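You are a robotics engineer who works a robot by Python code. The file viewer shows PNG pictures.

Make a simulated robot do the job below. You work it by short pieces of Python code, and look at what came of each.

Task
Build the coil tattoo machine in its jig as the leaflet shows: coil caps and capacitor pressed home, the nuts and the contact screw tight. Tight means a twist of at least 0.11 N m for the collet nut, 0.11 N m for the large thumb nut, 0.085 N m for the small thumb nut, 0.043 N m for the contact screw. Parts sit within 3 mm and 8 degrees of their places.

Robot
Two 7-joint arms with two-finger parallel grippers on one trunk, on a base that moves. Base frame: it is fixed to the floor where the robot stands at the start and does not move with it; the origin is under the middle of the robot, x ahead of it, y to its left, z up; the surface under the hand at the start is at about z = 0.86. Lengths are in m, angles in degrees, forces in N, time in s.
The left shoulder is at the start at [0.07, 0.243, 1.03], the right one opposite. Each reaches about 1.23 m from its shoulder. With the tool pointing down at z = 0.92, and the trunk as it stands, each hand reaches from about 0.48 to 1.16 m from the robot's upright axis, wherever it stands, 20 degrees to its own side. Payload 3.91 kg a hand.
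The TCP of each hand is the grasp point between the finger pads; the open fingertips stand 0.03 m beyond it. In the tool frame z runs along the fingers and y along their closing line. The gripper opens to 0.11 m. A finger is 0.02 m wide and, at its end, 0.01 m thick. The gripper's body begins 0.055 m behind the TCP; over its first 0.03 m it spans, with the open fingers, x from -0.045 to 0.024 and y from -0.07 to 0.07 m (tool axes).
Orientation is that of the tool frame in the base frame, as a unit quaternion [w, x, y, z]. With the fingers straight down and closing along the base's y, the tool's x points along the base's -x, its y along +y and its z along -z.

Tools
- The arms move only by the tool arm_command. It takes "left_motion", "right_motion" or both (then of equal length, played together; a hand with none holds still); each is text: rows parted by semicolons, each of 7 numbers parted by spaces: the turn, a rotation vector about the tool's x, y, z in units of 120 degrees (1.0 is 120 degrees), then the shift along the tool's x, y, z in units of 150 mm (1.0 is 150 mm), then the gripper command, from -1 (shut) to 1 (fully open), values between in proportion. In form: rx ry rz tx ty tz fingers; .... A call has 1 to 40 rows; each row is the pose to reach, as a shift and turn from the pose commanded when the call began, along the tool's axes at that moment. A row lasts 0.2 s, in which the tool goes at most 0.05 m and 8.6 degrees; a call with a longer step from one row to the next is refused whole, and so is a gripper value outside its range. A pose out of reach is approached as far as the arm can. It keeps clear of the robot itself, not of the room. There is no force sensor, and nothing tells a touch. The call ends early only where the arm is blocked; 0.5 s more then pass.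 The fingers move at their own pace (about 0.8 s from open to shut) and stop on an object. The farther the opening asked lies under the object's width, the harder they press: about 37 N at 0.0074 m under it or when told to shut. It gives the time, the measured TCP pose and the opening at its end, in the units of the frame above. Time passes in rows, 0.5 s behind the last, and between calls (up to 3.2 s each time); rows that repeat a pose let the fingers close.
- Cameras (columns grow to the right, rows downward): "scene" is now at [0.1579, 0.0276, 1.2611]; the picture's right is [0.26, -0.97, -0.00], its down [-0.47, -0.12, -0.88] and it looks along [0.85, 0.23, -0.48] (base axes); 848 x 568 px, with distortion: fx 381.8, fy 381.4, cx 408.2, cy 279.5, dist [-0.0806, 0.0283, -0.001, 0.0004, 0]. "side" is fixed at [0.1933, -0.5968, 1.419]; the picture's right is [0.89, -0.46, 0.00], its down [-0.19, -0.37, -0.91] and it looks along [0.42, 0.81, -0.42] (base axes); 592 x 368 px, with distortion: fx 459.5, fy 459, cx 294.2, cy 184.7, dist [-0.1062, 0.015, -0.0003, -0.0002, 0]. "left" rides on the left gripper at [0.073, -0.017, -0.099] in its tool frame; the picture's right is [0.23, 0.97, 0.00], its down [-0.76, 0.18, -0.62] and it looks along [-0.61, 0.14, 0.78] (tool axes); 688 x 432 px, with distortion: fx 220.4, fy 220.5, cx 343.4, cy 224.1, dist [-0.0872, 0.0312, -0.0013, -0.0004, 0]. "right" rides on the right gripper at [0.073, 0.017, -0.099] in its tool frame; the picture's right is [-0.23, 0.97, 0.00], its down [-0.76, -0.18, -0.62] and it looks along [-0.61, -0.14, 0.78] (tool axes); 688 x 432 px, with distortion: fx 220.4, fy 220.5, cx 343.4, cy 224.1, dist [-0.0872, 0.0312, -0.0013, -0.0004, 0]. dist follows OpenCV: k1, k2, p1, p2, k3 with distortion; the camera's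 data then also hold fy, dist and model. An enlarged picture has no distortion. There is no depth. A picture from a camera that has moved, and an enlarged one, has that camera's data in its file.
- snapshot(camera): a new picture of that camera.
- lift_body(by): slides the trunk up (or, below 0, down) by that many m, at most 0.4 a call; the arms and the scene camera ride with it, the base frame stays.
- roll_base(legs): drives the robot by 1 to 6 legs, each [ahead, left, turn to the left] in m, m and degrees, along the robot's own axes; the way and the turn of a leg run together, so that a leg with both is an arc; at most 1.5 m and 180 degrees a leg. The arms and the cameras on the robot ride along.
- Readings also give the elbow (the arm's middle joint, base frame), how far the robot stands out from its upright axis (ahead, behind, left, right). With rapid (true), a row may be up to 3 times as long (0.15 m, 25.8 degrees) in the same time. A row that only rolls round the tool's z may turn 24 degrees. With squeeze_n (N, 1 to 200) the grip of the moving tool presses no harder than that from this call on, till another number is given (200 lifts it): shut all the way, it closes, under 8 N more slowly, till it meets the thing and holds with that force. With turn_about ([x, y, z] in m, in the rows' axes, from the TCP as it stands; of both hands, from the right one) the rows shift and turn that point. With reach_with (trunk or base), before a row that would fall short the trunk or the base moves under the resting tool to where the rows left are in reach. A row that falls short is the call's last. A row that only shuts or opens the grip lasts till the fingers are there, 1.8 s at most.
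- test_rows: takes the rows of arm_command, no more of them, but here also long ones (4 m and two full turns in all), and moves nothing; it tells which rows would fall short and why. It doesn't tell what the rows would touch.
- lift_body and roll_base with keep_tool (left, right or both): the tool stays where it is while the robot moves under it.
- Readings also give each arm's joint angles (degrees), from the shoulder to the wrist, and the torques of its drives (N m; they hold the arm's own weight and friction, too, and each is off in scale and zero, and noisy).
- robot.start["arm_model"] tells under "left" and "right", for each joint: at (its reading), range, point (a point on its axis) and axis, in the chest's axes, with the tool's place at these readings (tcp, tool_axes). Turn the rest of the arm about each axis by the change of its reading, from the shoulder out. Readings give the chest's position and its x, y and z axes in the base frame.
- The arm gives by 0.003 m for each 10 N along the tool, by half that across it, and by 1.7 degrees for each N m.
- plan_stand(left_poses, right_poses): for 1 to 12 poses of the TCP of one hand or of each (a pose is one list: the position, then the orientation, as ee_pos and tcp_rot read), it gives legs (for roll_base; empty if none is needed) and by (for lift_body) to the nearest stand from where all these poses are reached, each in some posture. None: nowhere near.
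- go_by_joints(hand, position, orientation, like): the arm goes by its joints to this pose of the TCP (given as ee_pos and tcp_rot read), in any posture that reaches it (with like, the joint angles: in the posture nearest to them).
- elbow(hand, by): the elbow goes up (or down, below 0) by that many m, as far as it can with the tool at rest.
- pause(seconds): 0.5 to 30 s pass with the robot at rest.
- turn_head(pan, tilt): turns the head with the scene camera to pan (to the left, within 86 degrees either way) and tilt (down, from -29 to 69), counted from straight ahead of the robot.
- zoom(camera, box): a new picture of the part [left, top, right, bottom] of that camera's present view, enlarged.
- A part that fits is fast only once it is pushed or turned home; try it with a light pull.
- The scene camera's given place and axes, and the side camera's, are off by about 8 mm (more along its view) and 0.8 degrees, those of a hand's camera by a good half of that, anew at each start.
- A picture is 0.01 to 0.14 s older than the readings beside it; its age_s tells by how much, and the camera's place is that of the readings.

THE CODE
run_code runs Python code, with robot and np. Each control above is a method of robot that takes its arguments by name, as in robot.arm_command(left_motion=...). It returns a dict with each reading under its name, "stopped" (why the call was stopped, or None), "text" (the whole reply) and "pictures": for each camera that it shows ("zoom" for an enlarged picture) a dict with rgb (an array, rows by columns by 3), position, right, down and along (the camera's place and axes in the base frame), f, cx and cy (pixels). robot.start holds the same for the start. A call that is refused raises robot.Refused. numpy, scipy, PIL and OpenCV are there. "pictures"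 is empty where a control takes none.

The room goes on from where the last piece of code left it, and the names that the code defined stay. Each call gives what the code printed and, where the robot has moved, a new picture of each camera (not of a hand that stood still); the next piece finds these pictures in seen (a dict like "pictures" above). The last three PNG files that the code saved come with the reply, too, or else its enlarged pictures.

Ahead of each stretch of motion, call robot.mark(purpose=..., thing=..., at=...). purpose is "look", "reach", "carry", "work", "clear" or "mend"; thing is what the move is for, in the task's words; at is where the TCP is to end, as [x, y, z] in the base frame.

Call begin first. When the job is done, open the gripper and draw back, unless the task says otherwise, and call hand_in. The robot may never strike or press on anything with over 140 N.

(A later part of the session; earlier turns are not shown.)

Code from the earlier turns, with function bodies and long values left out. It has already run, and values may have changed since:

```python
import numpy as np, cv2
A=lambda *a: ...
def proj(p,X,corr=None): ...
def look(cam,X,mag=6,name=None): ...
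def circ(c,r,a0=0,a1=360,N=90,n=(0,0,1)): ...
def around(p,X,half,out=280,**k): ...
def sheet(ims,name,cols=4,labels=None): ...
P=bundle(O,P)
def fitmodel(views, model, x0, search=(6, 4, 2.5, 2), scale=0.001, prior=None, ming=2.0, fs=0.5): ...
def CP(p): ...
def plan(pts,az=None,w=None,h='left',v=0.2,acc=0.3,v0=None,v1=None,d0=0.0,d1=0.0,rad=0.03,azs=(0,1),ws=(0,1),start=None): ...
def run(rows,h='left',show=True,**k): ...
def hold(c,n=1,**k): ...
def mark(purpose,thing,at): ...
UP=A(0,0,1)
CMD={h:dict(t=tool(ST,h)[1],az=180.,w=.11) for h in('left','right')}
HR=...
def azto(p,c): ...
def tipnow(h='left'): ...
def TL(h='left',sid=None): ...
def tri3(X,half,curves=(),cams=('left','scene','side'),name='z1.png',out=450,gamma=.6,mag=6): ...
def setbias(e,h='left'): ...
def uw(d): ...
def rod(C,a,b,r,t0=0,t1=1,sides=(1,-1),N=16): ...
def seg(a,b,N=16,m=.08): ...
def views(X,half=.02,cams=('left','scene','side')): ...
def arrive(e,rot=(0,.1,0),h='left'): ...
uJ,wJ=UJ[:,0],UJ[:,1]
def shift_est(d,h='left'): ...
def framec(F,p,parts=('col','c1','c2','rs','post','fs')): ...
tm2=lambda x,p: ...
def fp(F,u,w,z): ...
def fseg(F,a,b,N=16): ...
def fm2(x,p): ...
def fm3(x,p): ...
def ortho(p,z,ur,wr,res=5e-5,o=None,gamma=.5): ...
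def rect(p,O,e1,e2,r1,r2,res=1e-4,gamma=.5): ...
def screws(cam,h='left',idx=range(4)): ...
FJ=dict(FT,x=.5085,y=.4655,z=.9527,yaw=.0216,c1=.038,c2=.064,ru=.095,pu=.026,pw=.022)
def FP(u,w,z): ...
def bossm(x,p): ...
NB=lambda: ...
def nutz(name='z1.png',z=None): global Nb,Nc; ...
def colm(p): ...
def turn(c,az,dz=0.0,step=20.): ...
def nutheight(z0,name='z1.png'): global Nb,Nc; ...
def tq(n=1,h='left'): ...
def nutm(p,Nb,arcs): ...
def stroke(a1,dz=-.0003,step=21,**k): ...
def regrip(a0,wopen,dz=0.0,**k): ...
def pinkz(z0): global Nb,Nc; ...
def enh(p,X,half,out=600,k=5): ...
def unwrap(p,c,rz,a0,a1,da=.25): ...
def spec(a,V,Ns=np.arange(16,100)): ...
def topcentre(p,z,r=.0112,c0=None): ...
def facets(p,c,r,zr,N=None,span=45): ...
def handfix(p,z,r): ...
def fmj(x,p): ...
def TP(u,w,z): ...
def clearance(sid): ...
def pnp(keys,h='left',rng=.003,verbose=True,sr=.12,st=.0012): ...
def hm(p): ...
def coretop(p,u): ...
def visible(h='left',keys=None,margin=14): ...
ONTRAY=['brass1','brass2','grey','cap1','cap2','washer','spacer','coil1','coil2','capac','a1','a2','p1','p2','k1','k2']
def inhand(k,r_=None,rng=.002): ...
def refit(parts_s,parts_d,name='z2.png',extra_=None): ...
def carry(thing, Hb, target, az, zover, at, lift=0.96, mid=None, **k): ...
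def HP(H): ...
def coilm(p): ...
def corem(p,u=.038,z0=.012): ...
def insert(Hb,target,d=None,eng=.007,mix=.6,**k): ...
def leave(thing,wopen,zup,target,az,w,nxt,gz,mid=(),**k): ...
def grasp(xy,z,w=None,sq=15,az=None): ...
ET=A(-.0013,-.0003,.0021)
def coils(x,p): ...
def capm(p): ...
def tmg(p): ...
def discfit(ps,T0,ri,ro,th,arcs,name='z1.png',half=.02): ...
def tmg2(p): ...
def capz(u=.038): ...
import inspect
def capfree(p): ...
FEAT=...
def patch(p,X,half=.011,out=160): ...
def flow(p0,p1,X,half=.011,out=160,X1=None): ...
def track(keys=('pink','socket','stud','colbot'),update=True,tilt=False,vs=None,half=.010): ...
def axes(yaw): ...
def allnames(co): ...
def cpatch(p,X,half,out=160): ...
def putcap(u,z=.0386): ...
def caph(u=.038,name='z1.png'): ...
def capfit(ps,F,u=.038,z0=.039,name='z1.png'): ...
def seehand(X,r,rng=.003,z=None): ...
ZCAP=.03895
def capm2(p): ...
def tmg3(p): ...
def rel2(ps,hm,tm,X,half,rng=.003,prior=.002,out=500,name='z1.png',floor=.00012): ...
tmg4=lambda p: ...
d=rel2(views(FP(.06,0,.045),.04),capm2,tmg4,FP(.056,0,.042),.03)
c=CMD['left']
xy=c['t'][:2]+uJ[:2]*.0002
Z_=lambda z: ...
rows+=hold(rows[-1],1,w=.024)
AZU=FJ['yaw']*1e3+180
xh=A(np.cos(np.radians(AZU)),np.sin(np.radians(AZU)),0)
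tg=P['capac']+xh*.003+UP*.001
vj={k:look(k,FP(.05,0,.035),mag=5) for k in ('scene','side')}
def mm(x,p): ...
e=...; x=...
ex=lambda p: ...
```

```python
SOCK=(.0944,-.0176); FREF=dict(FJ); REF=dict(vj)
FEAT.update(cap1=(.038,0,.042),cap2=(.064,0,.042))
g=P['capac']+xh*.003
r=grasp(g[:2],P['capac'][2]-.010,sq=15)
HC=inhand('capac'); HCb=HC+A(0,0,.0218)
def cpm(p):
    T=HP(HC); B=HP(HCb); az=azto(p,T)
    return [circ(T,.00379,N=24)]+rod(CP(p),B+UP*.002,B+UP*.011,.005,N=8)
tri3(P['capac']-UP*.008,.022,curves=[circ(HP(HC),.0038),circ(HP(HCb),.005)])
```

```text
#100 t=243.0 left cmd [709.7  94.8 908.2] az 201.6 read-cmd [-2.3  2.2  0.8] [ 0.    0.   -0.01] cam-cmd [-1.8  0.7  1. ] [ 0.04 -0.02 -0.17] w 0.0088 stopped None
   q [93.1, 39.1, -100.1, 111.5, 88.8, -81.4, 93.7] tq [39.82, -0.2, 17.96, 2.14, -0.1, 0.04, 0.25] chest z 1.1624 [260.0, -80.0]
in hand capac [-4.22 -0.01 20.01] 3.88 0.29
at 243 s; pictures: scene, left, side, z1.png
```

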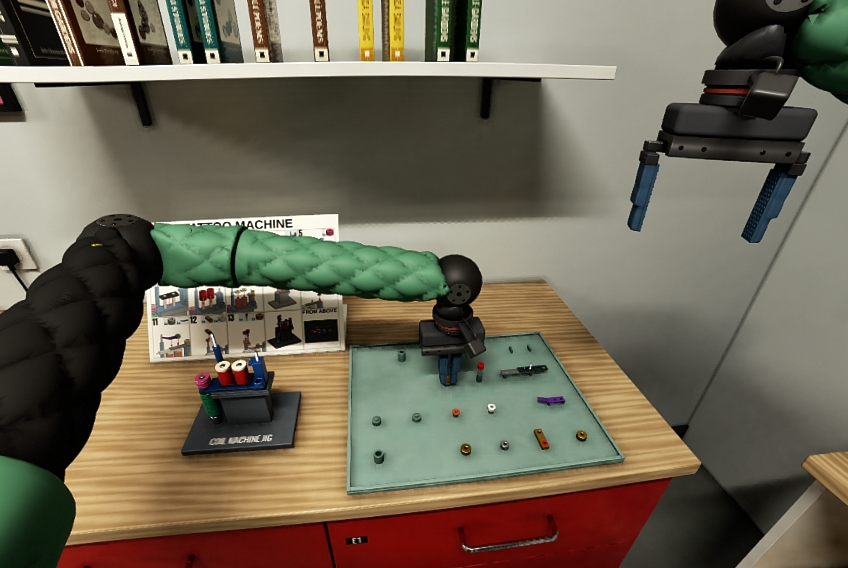

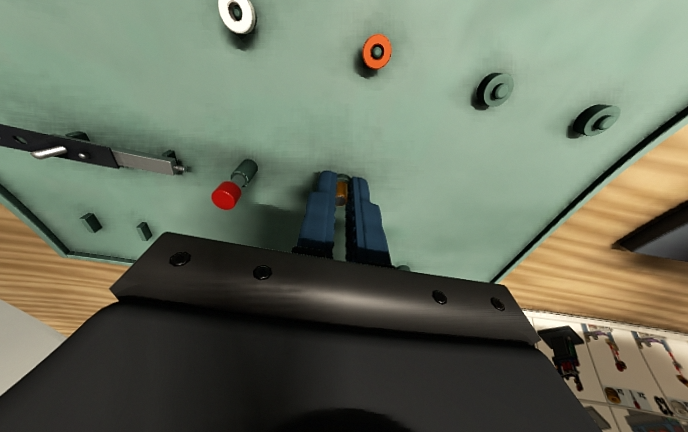

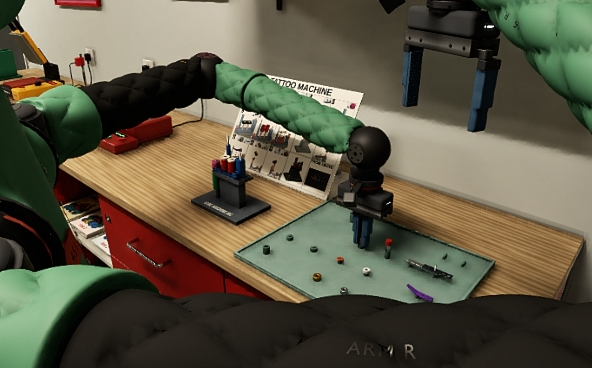

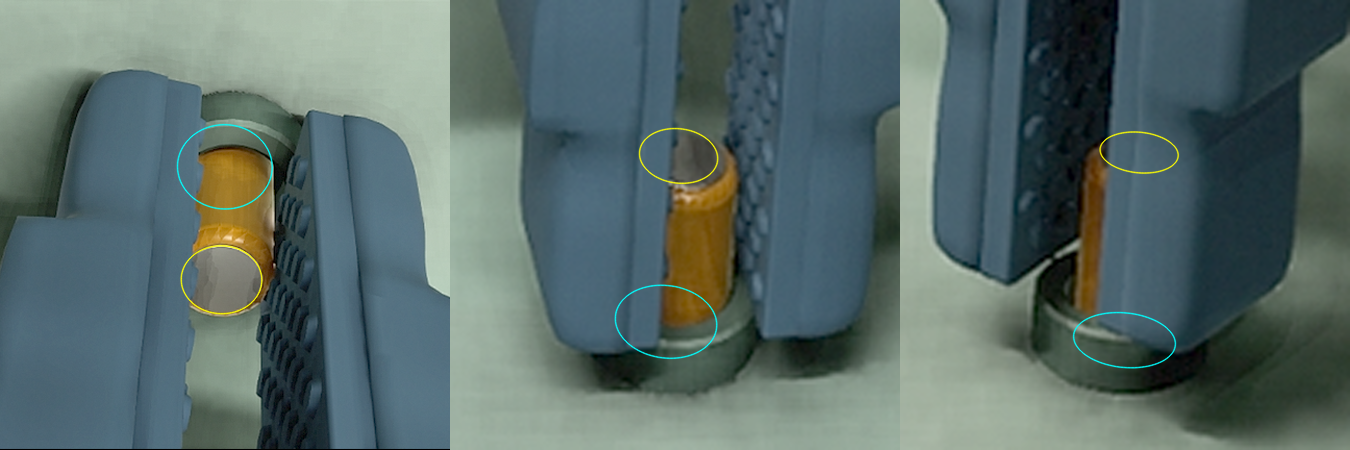

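```python
ONTRAY.remove('capac')
r=carry('capacitor',HCb,FP(*SOCK,.0260),AZU,None or .06,FP(*SOCK,.017),lift=.95,mid=[FP(.19,-.03,.052),FP(.0944,-.0215,.05)])
def cpm(p):
    T=HP(HC); B=HP(HCb); az=azto(p,T)
    return [circ(T,.00379,N=24)]+rod(CP(p),B+UP*.002,B+UP*.011,.005,N=8)+[circ(B+UP*.0005,.0046,az-70,az+70,N=16)]
tri3(FP(*SOCK,.032),.02,curves=[circ(HP(HC),.0038),circ(HP(HCb),.005),circ(FP(*SOCK,.0225),.0055)],out=520)
```

```text
16 [420,52,884] [420,52,894] [420,52,914] [406,46,940] [375,35,960] [340,22,972] [305,9,982] [270,-4,993] [235,-16,1002] [198,-26,1011] [160,-30,1015] [127,-27,1014] [106,-25,1013] [96,-23,1007] [95,-21,995] [95,-20,990]
#101 t=247.2 left cmd [ 523.7  370.9 1019.8] az 201.6 read-cmd [-1.4  0.3  0.9] [ 0.    0.   -0.01] cam-cmd [-1.5 -0.9  0.7] [-0.11  0.07 -0.28] w 0.0088 stopped None
   q [102.8, 78.7, -96.1, 135.5, 96.1, -92.6, 78.2] tq [17.36, -6.3, 15.01, 0.01, -0.07, -0.11, 0.26] chest z 1.1596 [250.0, -90.0]
at 247 s; pictures: scene, left, side, z1.png
```

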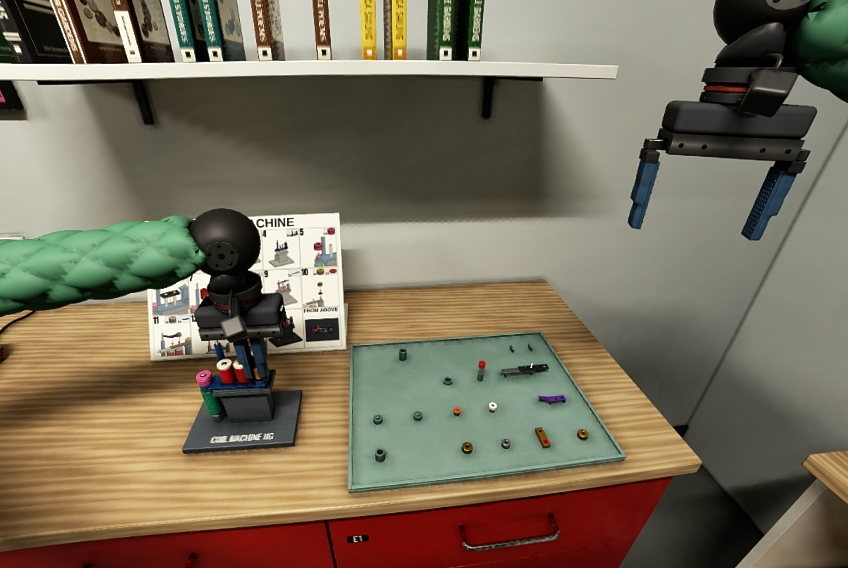

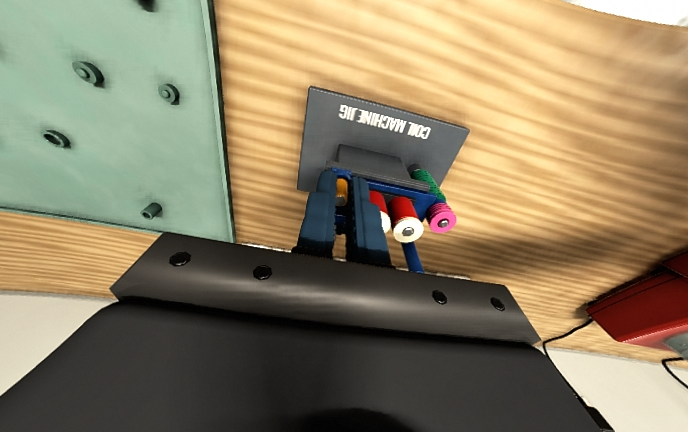

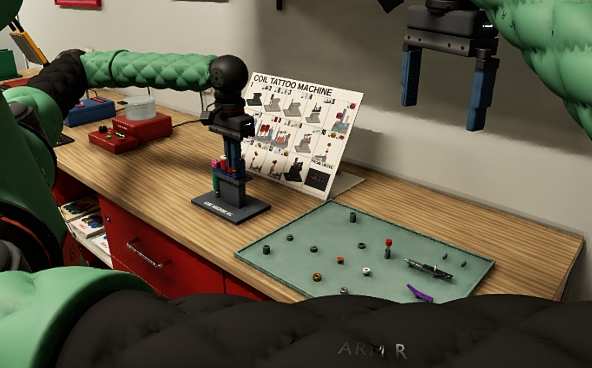

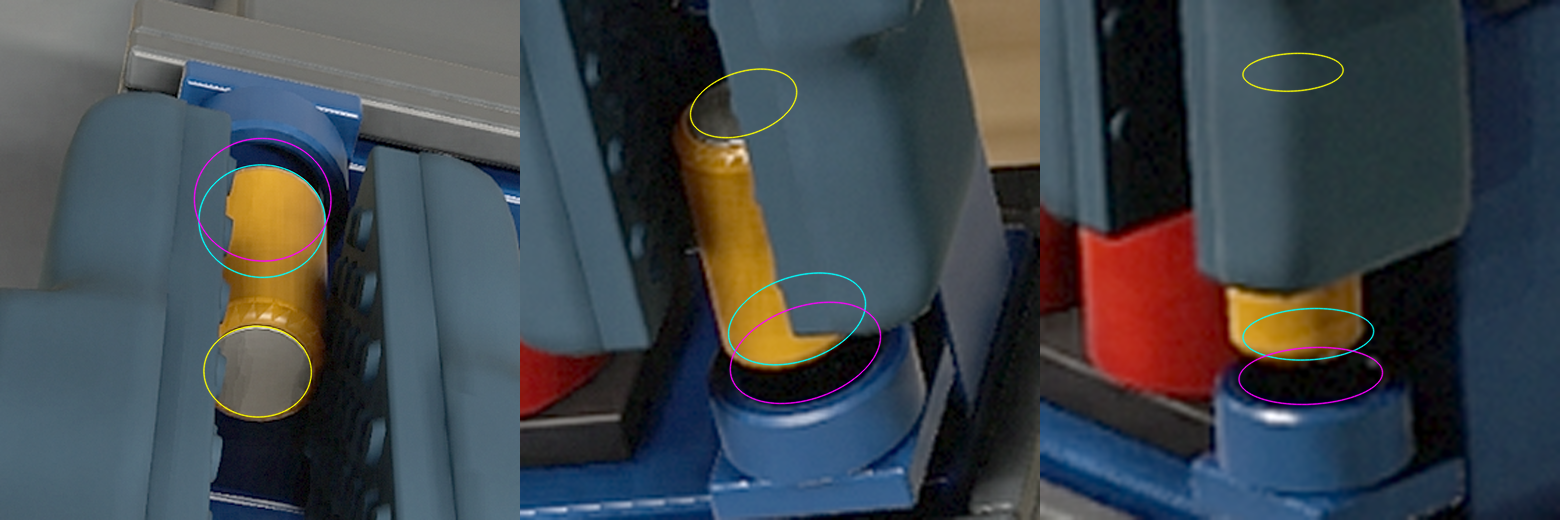

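```python
def m(x,p):
    S=FP(x[0],x[1],0); az=azto(p,S); return rod(CP(p),S+UP*.017,S+UP*.0215,x[2],N=8)+[circ(S+UP*x[3],x[2],az-70,az+70,24),circ(S+UP*(x[4]-.0002),.00546,az-80,az+80,N=24),circ(S+UP*(x[4]-.0004),.00546,az+100,az+260,N=24)]
x,e=fitmodel(list(REF.values()),m,[.0944,-.0176,.0075,.016,.0225],search=(4,3,2,1.5),prior=[.001,.0003,.001,.002,.001]); print((x*1e3).round(2),e)
XS=x.copy()
sheet([around(p,FP(*SOCK,.02),.015,500,curves=m(x,p),gamma=.6) for p in REF.values()],'z2.png')
def sk(p):
    S=FP(XS[0],XS[1],0); az=azto(p,S)
    if p['cam']=='left': return [circ(S+UP*XS[3],XS[2],az-60,az+40,24),circ(S+UP*(XS[4]-.0002),.00546,az-20,az+60,N=16)]+rod(CP(p),S+UP*.017,S+UP*.0215,XS[2],N=8)[0:0]
    return rod(CP(p),S+UP*.017,S+UP*.0215,XS[2],N=8)+[circ(S+UP*XS[3],XS[2],az-70,az+70,24),circ(S+UP*(XS[4]-.0002),.00546,az-80,az+60,N=24)]
def cpm(p):
    T=HP(HC); B=HP(HCb); az=azto(p,T); arc=[circ(B+UP*.0006,.0047,az-60,az+50,N=16)]
    if p['cam']=='left': return [circ(T,.00379,az-40,az+200,N=24),circ(B+UP*.0006,.0047,az-25,az+70,N=16)]
    R_=rod(CP(p),B+UP*.0015,B+UP*(.005 if p['cam']=='side' else .012),.005,N=8)
    if p['cam']=='scene': R_=[min(R_,key=lambda c:np.asarray(proj(p,c))[:,0].mean())]
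    return R_+arc
d=rel2(views(FP(*SOCK,.03),.025),cpm,sk,FP(*SOCK,.028),.018)
print('bottom',uw(HP(HCb)+d-FP(XS[0],XS[1],0)))
```

```text
[ 94.73 -18.11   7.55  15.71  22.62] [(0.2, 1.0), (0.28, 1.0)]
   left held [ 0.15 -0.12] rms 0.50 inl 0.50 fixed [0.05 0.61] rms 0.44 inl 0.50 resid [-0.22  0.2 ]
   scene held [-0.3   0.81] rms 0.19 inl 0.87 fixed [ 0.1  -0.12] rms 0.27 inl 0.78 resid [-0.06  0.2 ]
   side held [-0.97  0.45] rms 0.24 inl 0.81 fixed [0.1  0.22] rms 0.29 inl 0.74 resid [-0.14 -0.03]
   rel [-0.07 -1.18  0.07] sd [0.13 0.19 0.2 ]
bottom [-0.39 -0.67 26.07]
at 247 s; pictures: z2.png, z1.png
```

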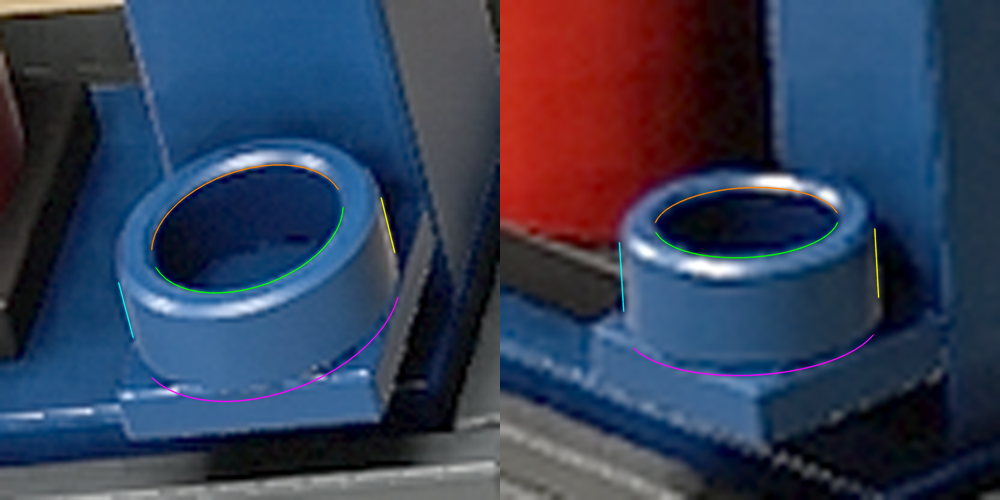

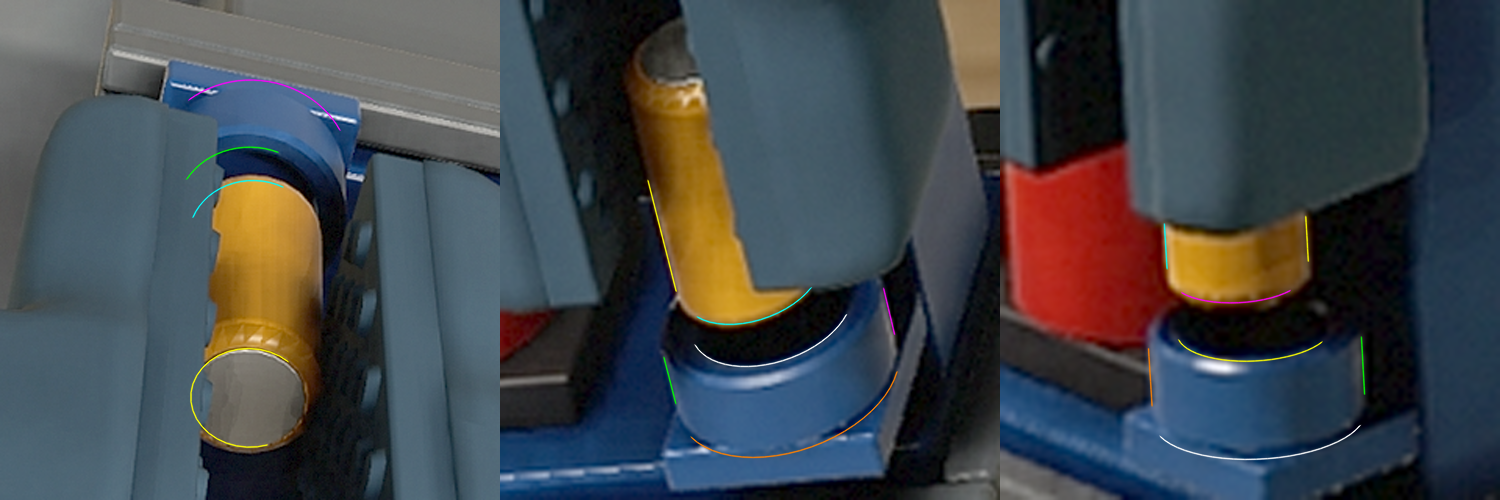

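```python
r=insert(HCb,FP(XS[0],XS[1],.0168),d=d,v=.015)
tri3(FP(*SOCK,.028),.018,curves=[circ(HP(HC),.0038)],out=520)
track(keys=('pink','cap1','stud','socket'),update=False,tilt=True)
```

```text
#102 t=248.8 left cmd [ 524.3  370.7 1010.5] az 201.6 read-cmd [-1.5 -1.   3.3] [-0.02  0.11 -0.01] cam-cmd [-0.9 -0.5  1.5] [-0.02  0.06 -0.25] w 0.0088 stopped None
   q [102.0, 78.6, -96.4, 135.4, 95.2, -91.9, 78.1] tq [17.73, -5.8, 15.13, 0.45, -0.12, 0.02, 0.22] chest z 1.1596 [250.0, -90.0]
frame moved (u,w,z) [ 0.11  0.   -0.02] turn (yaw,pitch,roll) [-0.    0.02 -0.  ] n 1 rms 0.0
at 249 s; pictures: scene, left, side, z1.png
```

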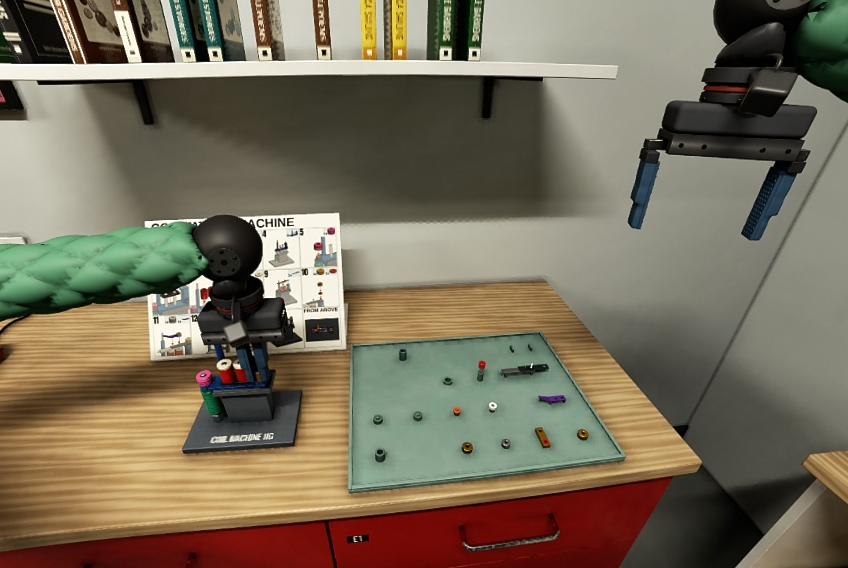

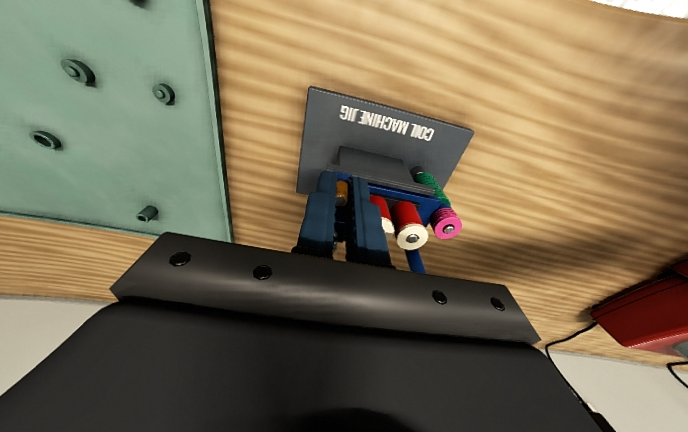

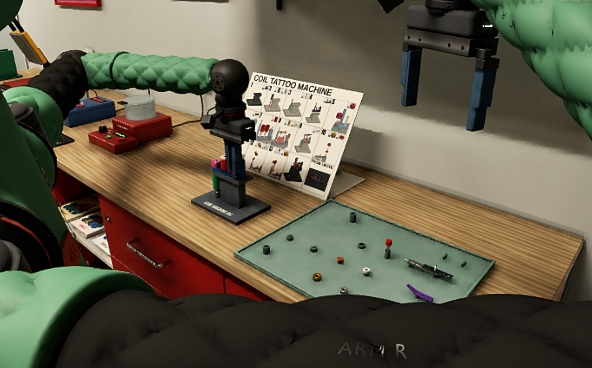

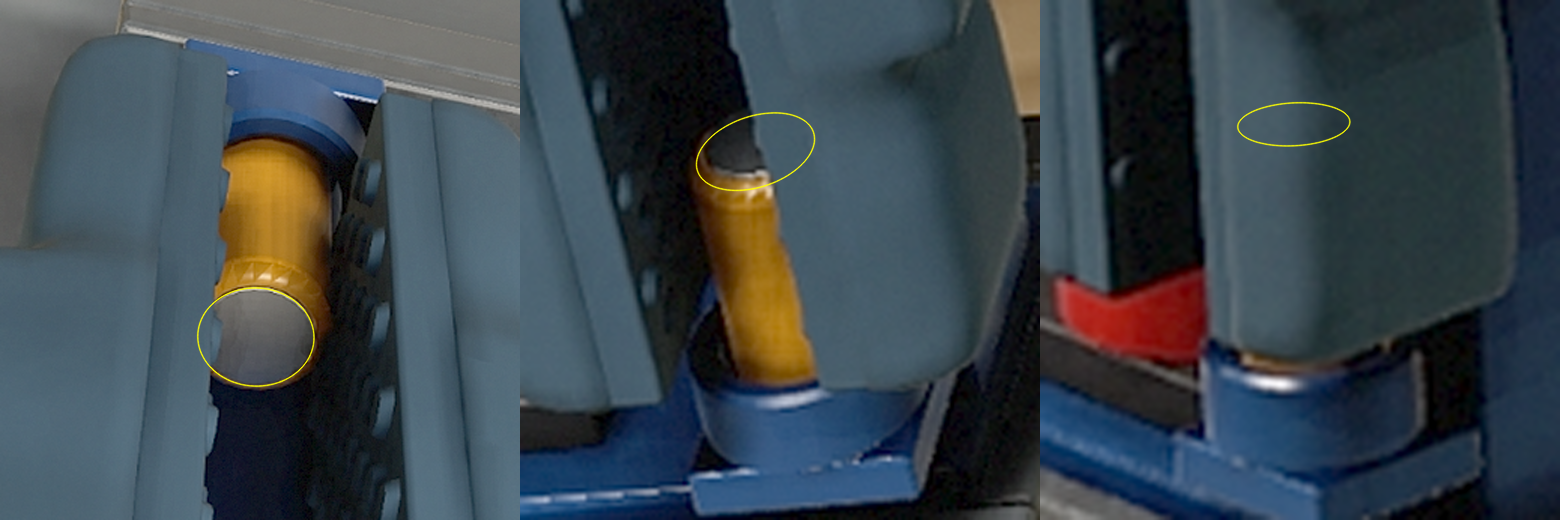

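```python
c=CMD['left']; xy=c['t'][:2].copy(); Z_=lambda z: A(xy[0],xy[1],z)
mark('work','capacitor',Z_(1.0215))
rows=hold(dict(c,t=Z_(c['t'][2]-.0012)),2); rows+=hold(rows[-1],1,w=.018); rows+=plan([Z_(1.0245)],start=rows[-1],v=.04,acc=.2)
r=run(rows)
def capacfit(name='z1.png',z0=.0388):
    ps=views(FP(*SOCK,.03),.025,('scene','side'))
    def m(x,p):
        T=FP(XS[0]+x[0],XS[1]+x[1],x[2]); B=FP(XS[0],XS[1],.02); az=azto(p,T); ax=(T-B)/np.linalg.norm(T-B)
        return [circ(T,.00379,az-90,az+(90 if p['cam']=='side' else 20),N=24)]+rod(CP(p),B+ax*.0075,T-ax*.003,.005,N=8)
    x,e=fitmodel(list(ps.values()),m,[0,0,z0],search=(5,3,2,1.5),prior=[.001,.001,.002]); print('capacitor top',(x*1e3).round(2),e)
    sheet([around(p,FP(*SOCK,.03),.018,600,curves=m(x,p),gamma=.6) for p in ps.values()],name); return x
capacfit(); tri3(FP(*SOCK,.034),.018,cams=('left',),name='z2.png',out=520)
```

```text
#103 t=250.5 left cmd [ 524.3  370.7 1024.5] az 201.6 read-cmd [-1.4 -1.6  1. ] [-0.13  0.09 -0.01] cam-cmd [-1.4 -1.6  0.4] [-0.15  0.05 -0.19] w 0.0178 stopped None
   q [102.6, 78.5, -95.3, 135.3, 96.6, -92.9, 78.2] tq [17.33, -6.79, 14.59, -0.22, -0.06, -0.15, 0.2] chest z 1.1596 [250.0, -90.0]
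capacitor top [-0.16  0.08 39.17] [(0.2, 1.0), (0.4, 0.7)]
at 251 s; pictures: scene, left, side, z1.png, z2.png
```

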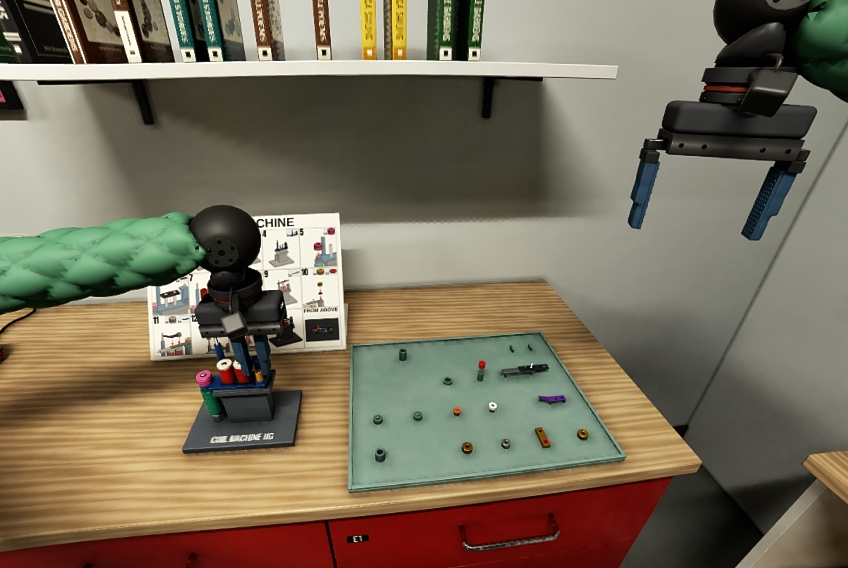

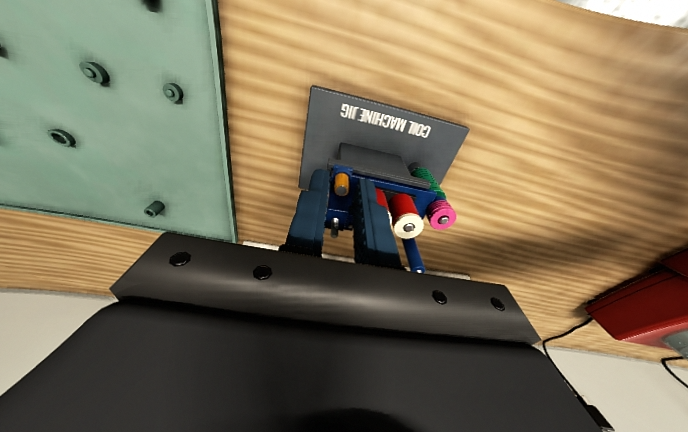

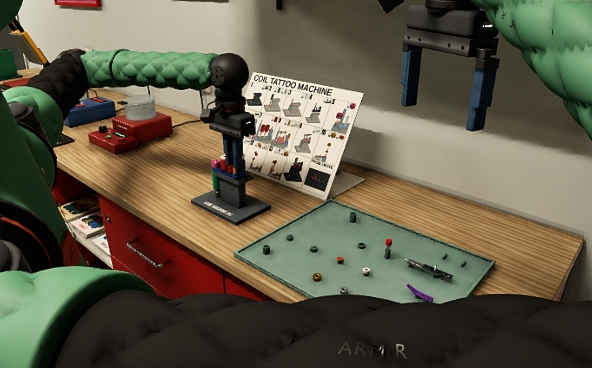

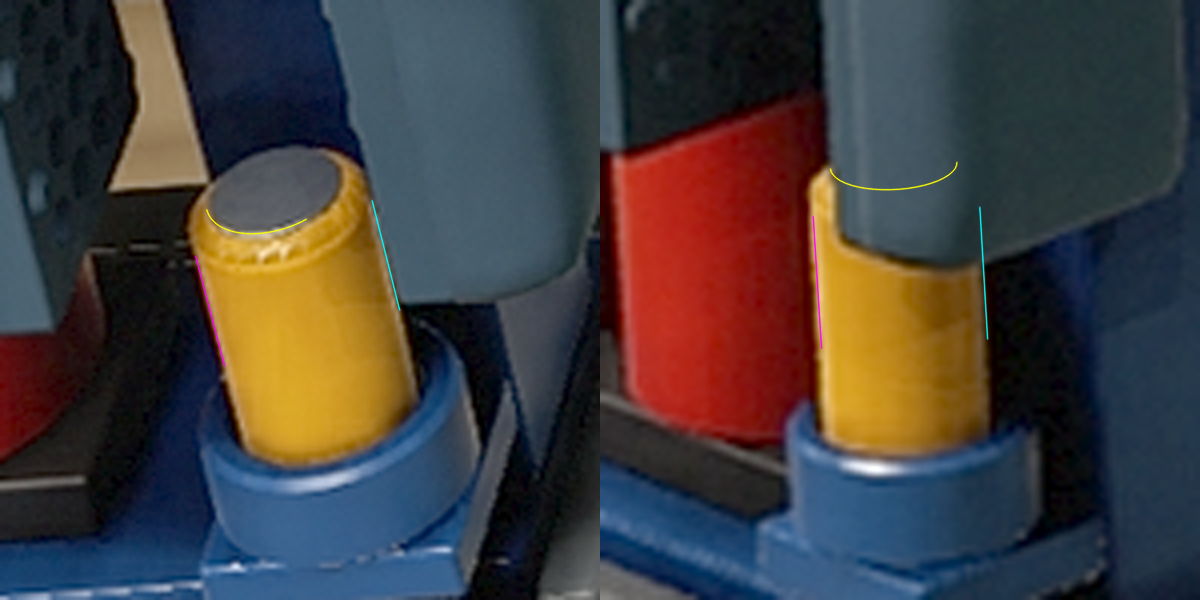

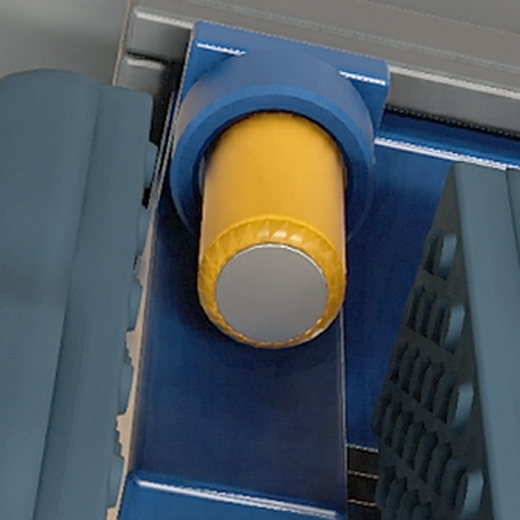

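```python
c=CMD['left']
rows=hold(c,1,w=0.0); rows+=plan([Z_(1.0125)],start=rows[-1],v=.015,acc=.1); rows+=hold(rows[-1],1)
rows+=plan([Z_(1.026)],start=rows[-1],v=.025,acc=.15); rows+=hold(rows[-1],1,w=.02)
r=run(rows)
track(keys=('pink','cap1','stud','socket'),update=False,tilt=True)
capacfit(z0=.0385); tri3(FP(*SOCK,.034),.018,cams=('left',),name='z2.png',out=520)
tri3(FP(.06,0,.025),.06,cams=('scene','side'),name='z3.png',out=700)
```

```text
#104 t=254.3 left cmd [ 524.3  370.7 1026. ] az 201.6 read-cmd [-1.5 -0.3  1.6] [ 0.07  0.25 -0.14] cam-cmd [-1.1 -0.3  2. ] [ 0.17  0.19 -0.28] w 0.02 stopped None
   q [102.3, 78.5, -94.7, 135.2, 96.8, -93.6, 78.2] tq [17.95, -5.94, 15.17, 0.2, -0.02, -0.07, 0.22] chest z 1.1596 [250.0, -90.0]
frame moved (u,w,z) [ 0.07 -0.01 -0.06] turn (yaw,pitch,roll) [0.   0.01 0.02] n 1 rms 0.0
capacitor top [-0.06  0.34 37.9 ] [(0.14, 1.0), (0.23, 1.0)]
at 254 s; pictures: scene, side, z1.png, z2.png, z3.png
```

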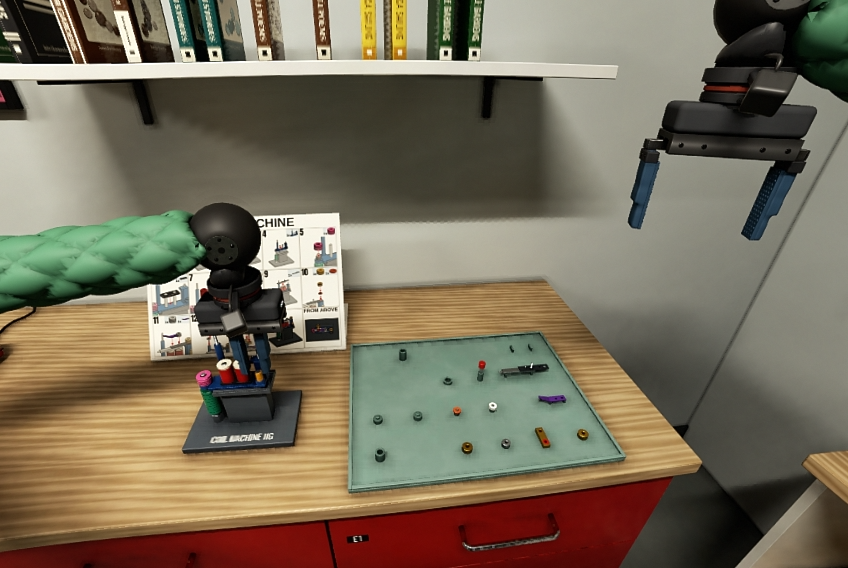

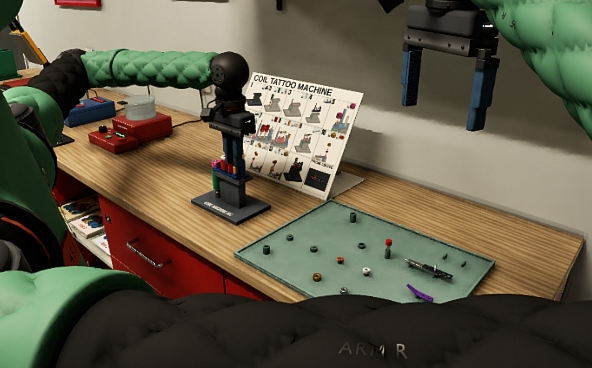

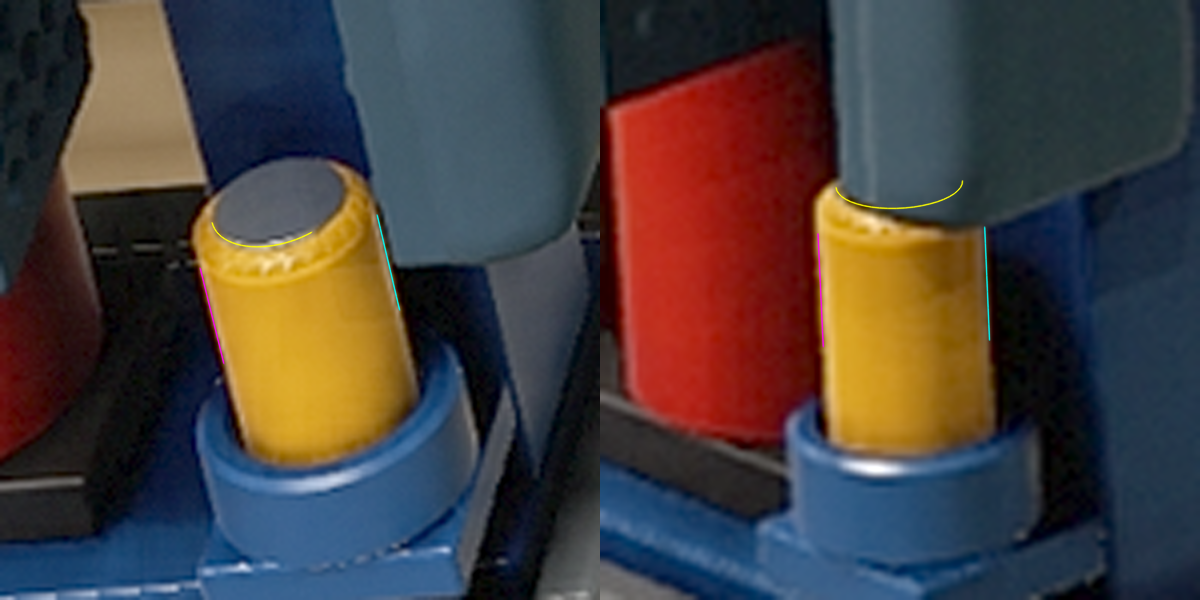

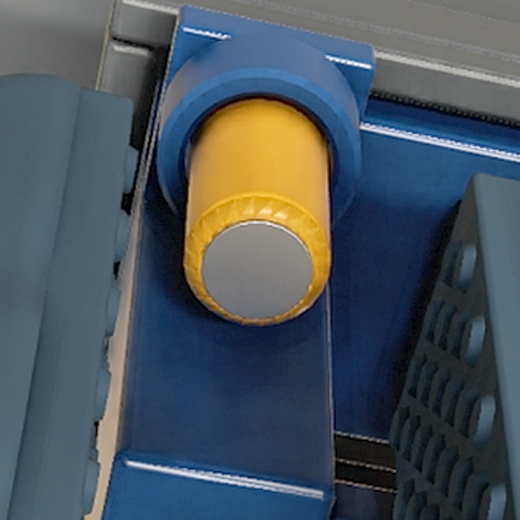

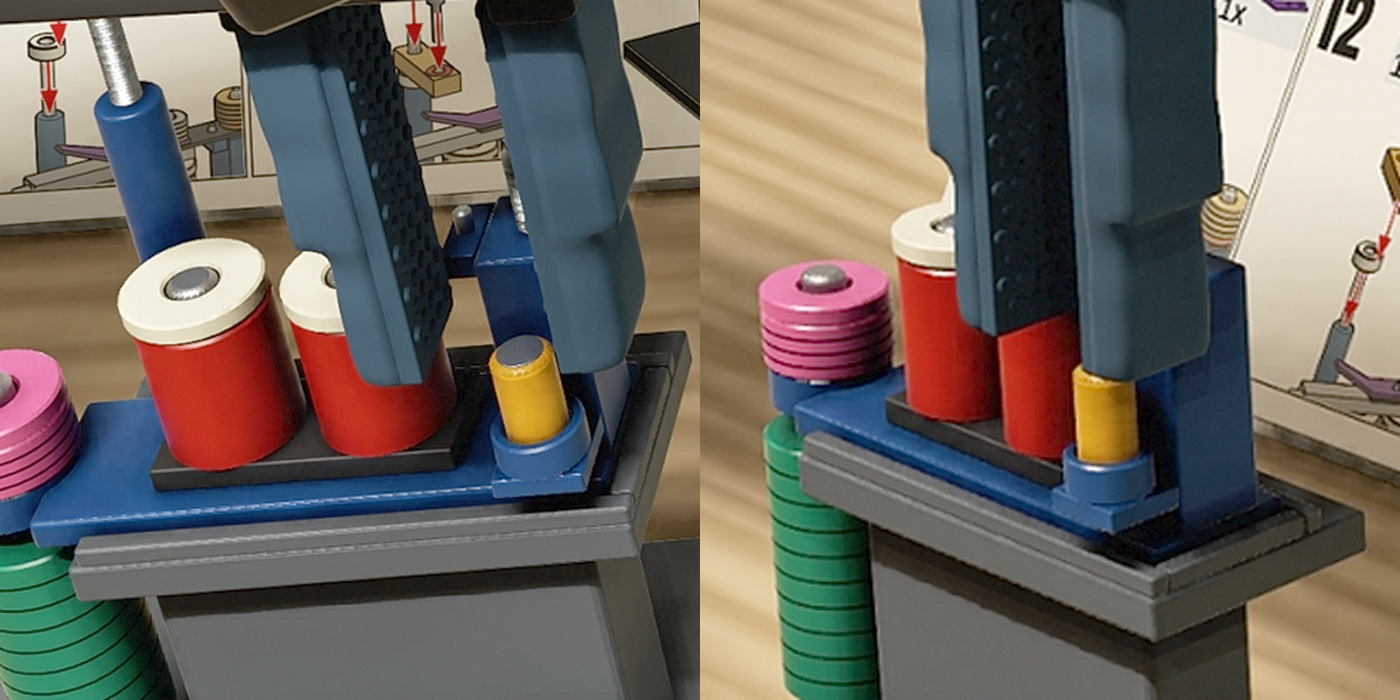

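```python
setbias(A(-.0013,-.0003,.0015))
AZW=FJ['yaw']*1e3+90; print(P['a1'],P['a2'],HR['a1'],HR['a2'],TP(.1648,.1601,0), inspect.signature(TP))
ua=(P['a1']-P['a2'])*A(1,1,0); ua/=np.linalg.norm(ua); print(np.degrees(np.arctan2(ua[1],ua[0]))+90)
uT=axes(21.6)[:,0]; wT=axes(21.6)[:,1]
GA=P['a1']-uT*.035
r=leave('capacitor',None,FJ['z']+.060,GA+UP*.004,111.6,.028,'armature bar',GA[2]-.0045,mid=[FP(.14,-.026,.07)])
print(visible())
tri3(GA-uT*.005,.055,curves=[circ(P['a1'],.0031),circ(P['a2'],.002)],out=700,cams=('scene','side'))
tri3(GA,.045,curves=[circ(P['a1'],.0031),circ(P['a2'],.002)],out=800,cams=('left',),name='z2.png',mag=4)
```

```text
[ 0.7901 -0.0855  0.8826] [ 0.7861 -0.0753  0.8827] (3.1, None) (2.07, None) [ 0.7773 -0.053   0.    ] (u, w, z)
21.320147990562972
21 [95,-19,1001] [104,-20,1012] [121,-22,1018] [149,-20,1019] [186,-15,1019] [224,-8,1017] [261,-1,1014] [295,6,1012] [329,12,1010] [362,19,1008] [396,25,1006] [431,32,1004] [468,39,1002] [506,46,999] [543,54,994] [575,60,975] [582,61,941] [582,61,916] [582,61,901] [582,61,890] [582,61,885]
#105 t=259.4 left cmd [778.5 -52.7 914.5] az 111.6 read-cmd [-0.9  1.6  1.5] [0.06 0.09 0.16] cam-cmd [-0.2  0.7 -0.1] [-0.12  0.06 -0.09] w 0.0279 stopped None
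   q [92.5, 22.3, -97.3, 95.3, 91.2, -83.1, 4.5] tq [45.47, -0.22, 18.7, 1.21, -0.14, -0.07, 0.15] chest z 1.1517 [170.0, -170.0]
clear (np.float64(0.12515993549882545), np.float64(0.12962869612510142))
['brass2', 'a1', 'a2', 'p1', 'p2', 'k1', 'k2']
at 259 s; pictures: scene, left, side, z1.png, z2.png
```

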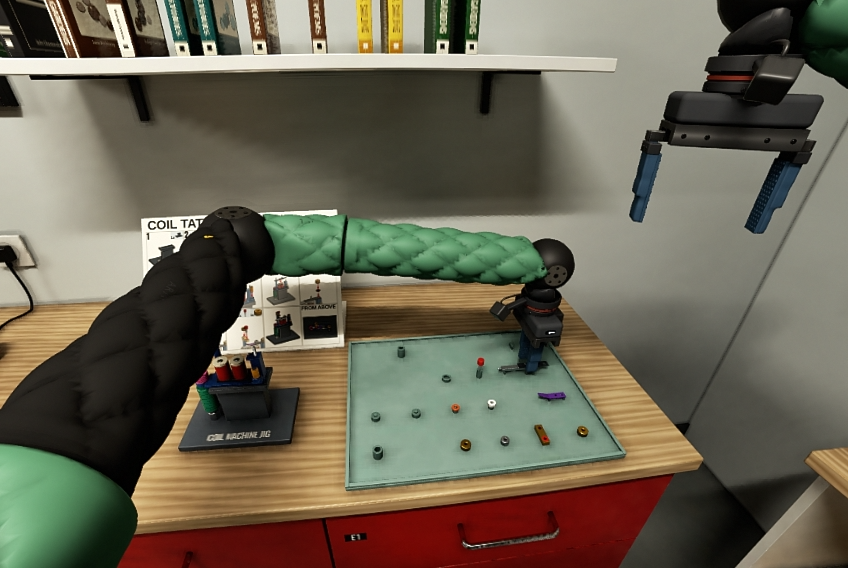

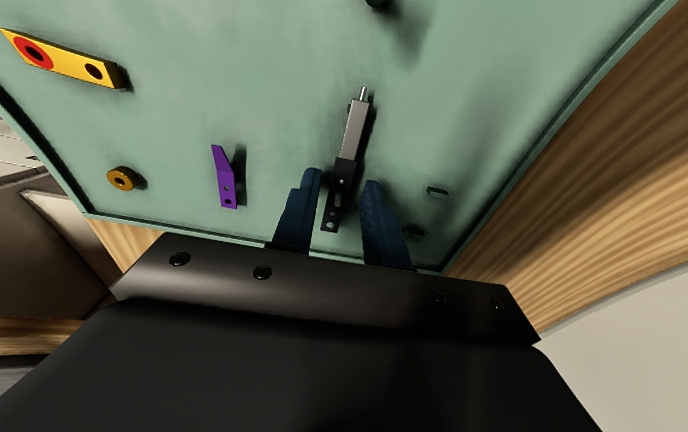

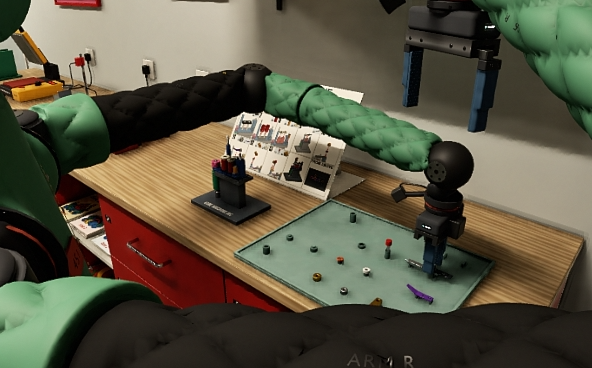

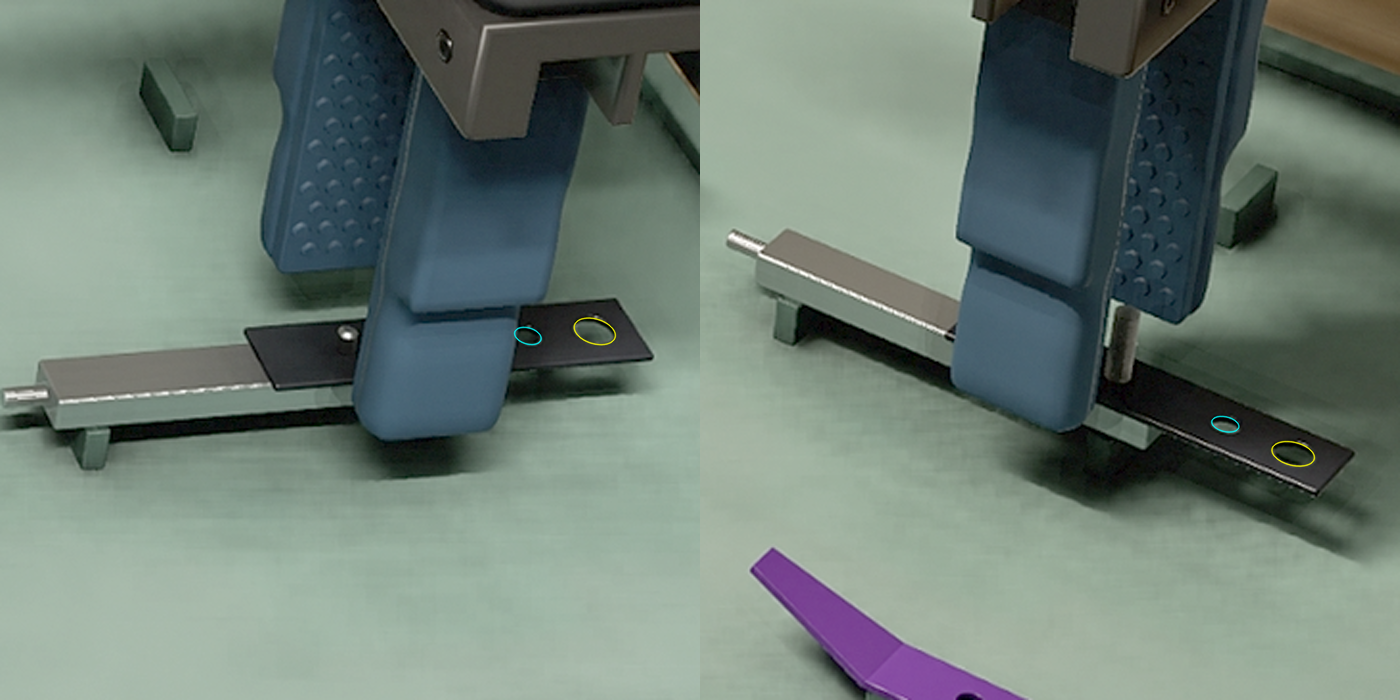

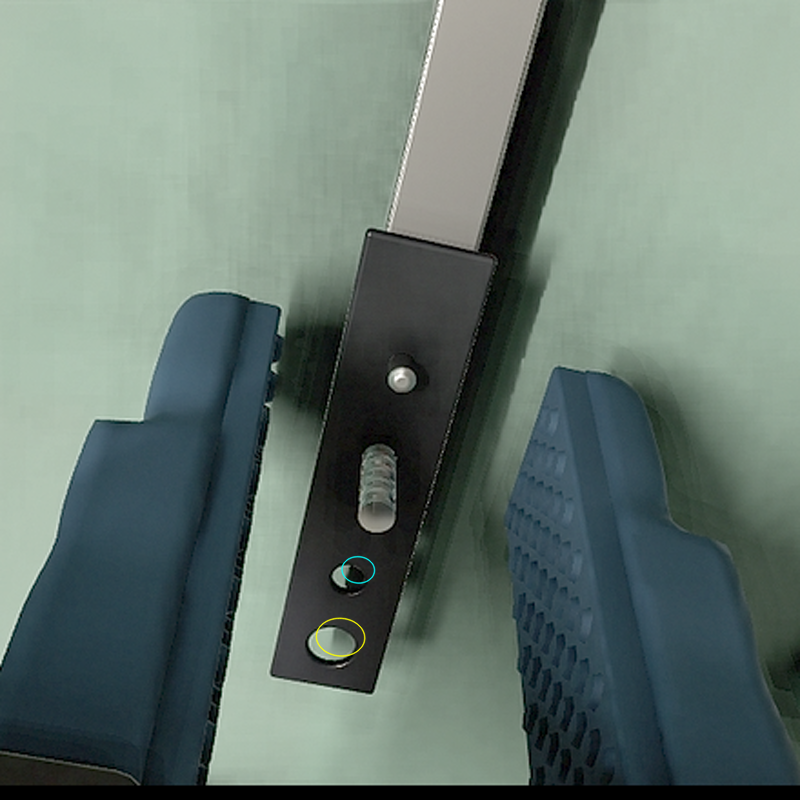

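```python
setbias(A(-.0003,.0008,.0010))
pnp(['p1','p2','k1','k2','brass2'])
ARM=dict(x=P['a1'][0],y=P['a1'][1],z=P['a1'][2],yaw=.0216)
def armc(X0,Ax,p,parts='hefb'):
    # X0: centre of the big hole at the spring's top; Ax: columns u,w,z
    Q=lambda u,w,z=0: X0+Ax@A(u,w,z); out=[]; az=azto(p,X0); n=Ax[:,2]
    if 'h' in parts: out+=[circ(Q(0,0),.0031,az-75,az+75,20,n=n),circ(Q(-.011,0),.00207,az-75,az+75,14,n=n)]
    if 'H' in parts: out+=[circ(Q(0,0),.0031,N=30,n=n),circ(Q(-.011,0),.00207,N=20,n=n)]
    if 'e' in parts: out+=[seg(Q(.007,-.0065,-.0002),Q(.007,.0065,-.0002)),seg(Q(-.016,.007,-.0002),Q(.006,.007,-.0002))]
    if 'n' in parts: out+=[seg(Q(-.016,-.007,-.0002),Q(.006,-.007,-.0002))]
    if 'f' in parts: out+=[seg(Q(-.0548,-.0045,-.0002),Q(-.0548,.0045,-.0002)),seg(Q(-.054,-.007,-.0003),Q(-.047,-.007,-.0003)),seg(Q(-.054,.007,-.0003),Q(-.047,.007,-.0003))]
    if 'b' in parts: out+=[seg(Q(-.092,.005,-.0018),Q(-.06,.005,-.0018))]
    return out
pl=look('left',GA,mag=3.5)
def m(x,p): return armc(A(x[0],x[1],x[2]),axes(x[3]*1e3),p,'Henfb')
x,e=fitmodel([pl],m,[*P['a1'],.0216],search=(8,5,3,2),prior=[.002,.002,.0002,.002]); print((x*1e3).round(2),e,(x[:3]-P['a1'])*1e3)
sheet([around(pl,GA-uT*.005,.055,900,curves=m(x,pl),gamma=.6)],'z1.png')
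XA=x
```

```text
pnp ['p1', 'p2', 'k1', 'k2', 'brass2'] moved [-0.67  0.31  0.07] sd [0.15 0.25 0.3 ] res 2.1
   #105 est left tip [777.64 -51.58 885.6 ] tcp err [-0.92  1.11  1.07] deg [-0.02 -0.02  0.05] tip err [-0.91  1.1   1.07]
[789.88 -84.92 883.14  21.61] [(0.19, 0.94)] [-0.2554  0.6119  0.5193]
at 259 s; pictures: z1.png
```

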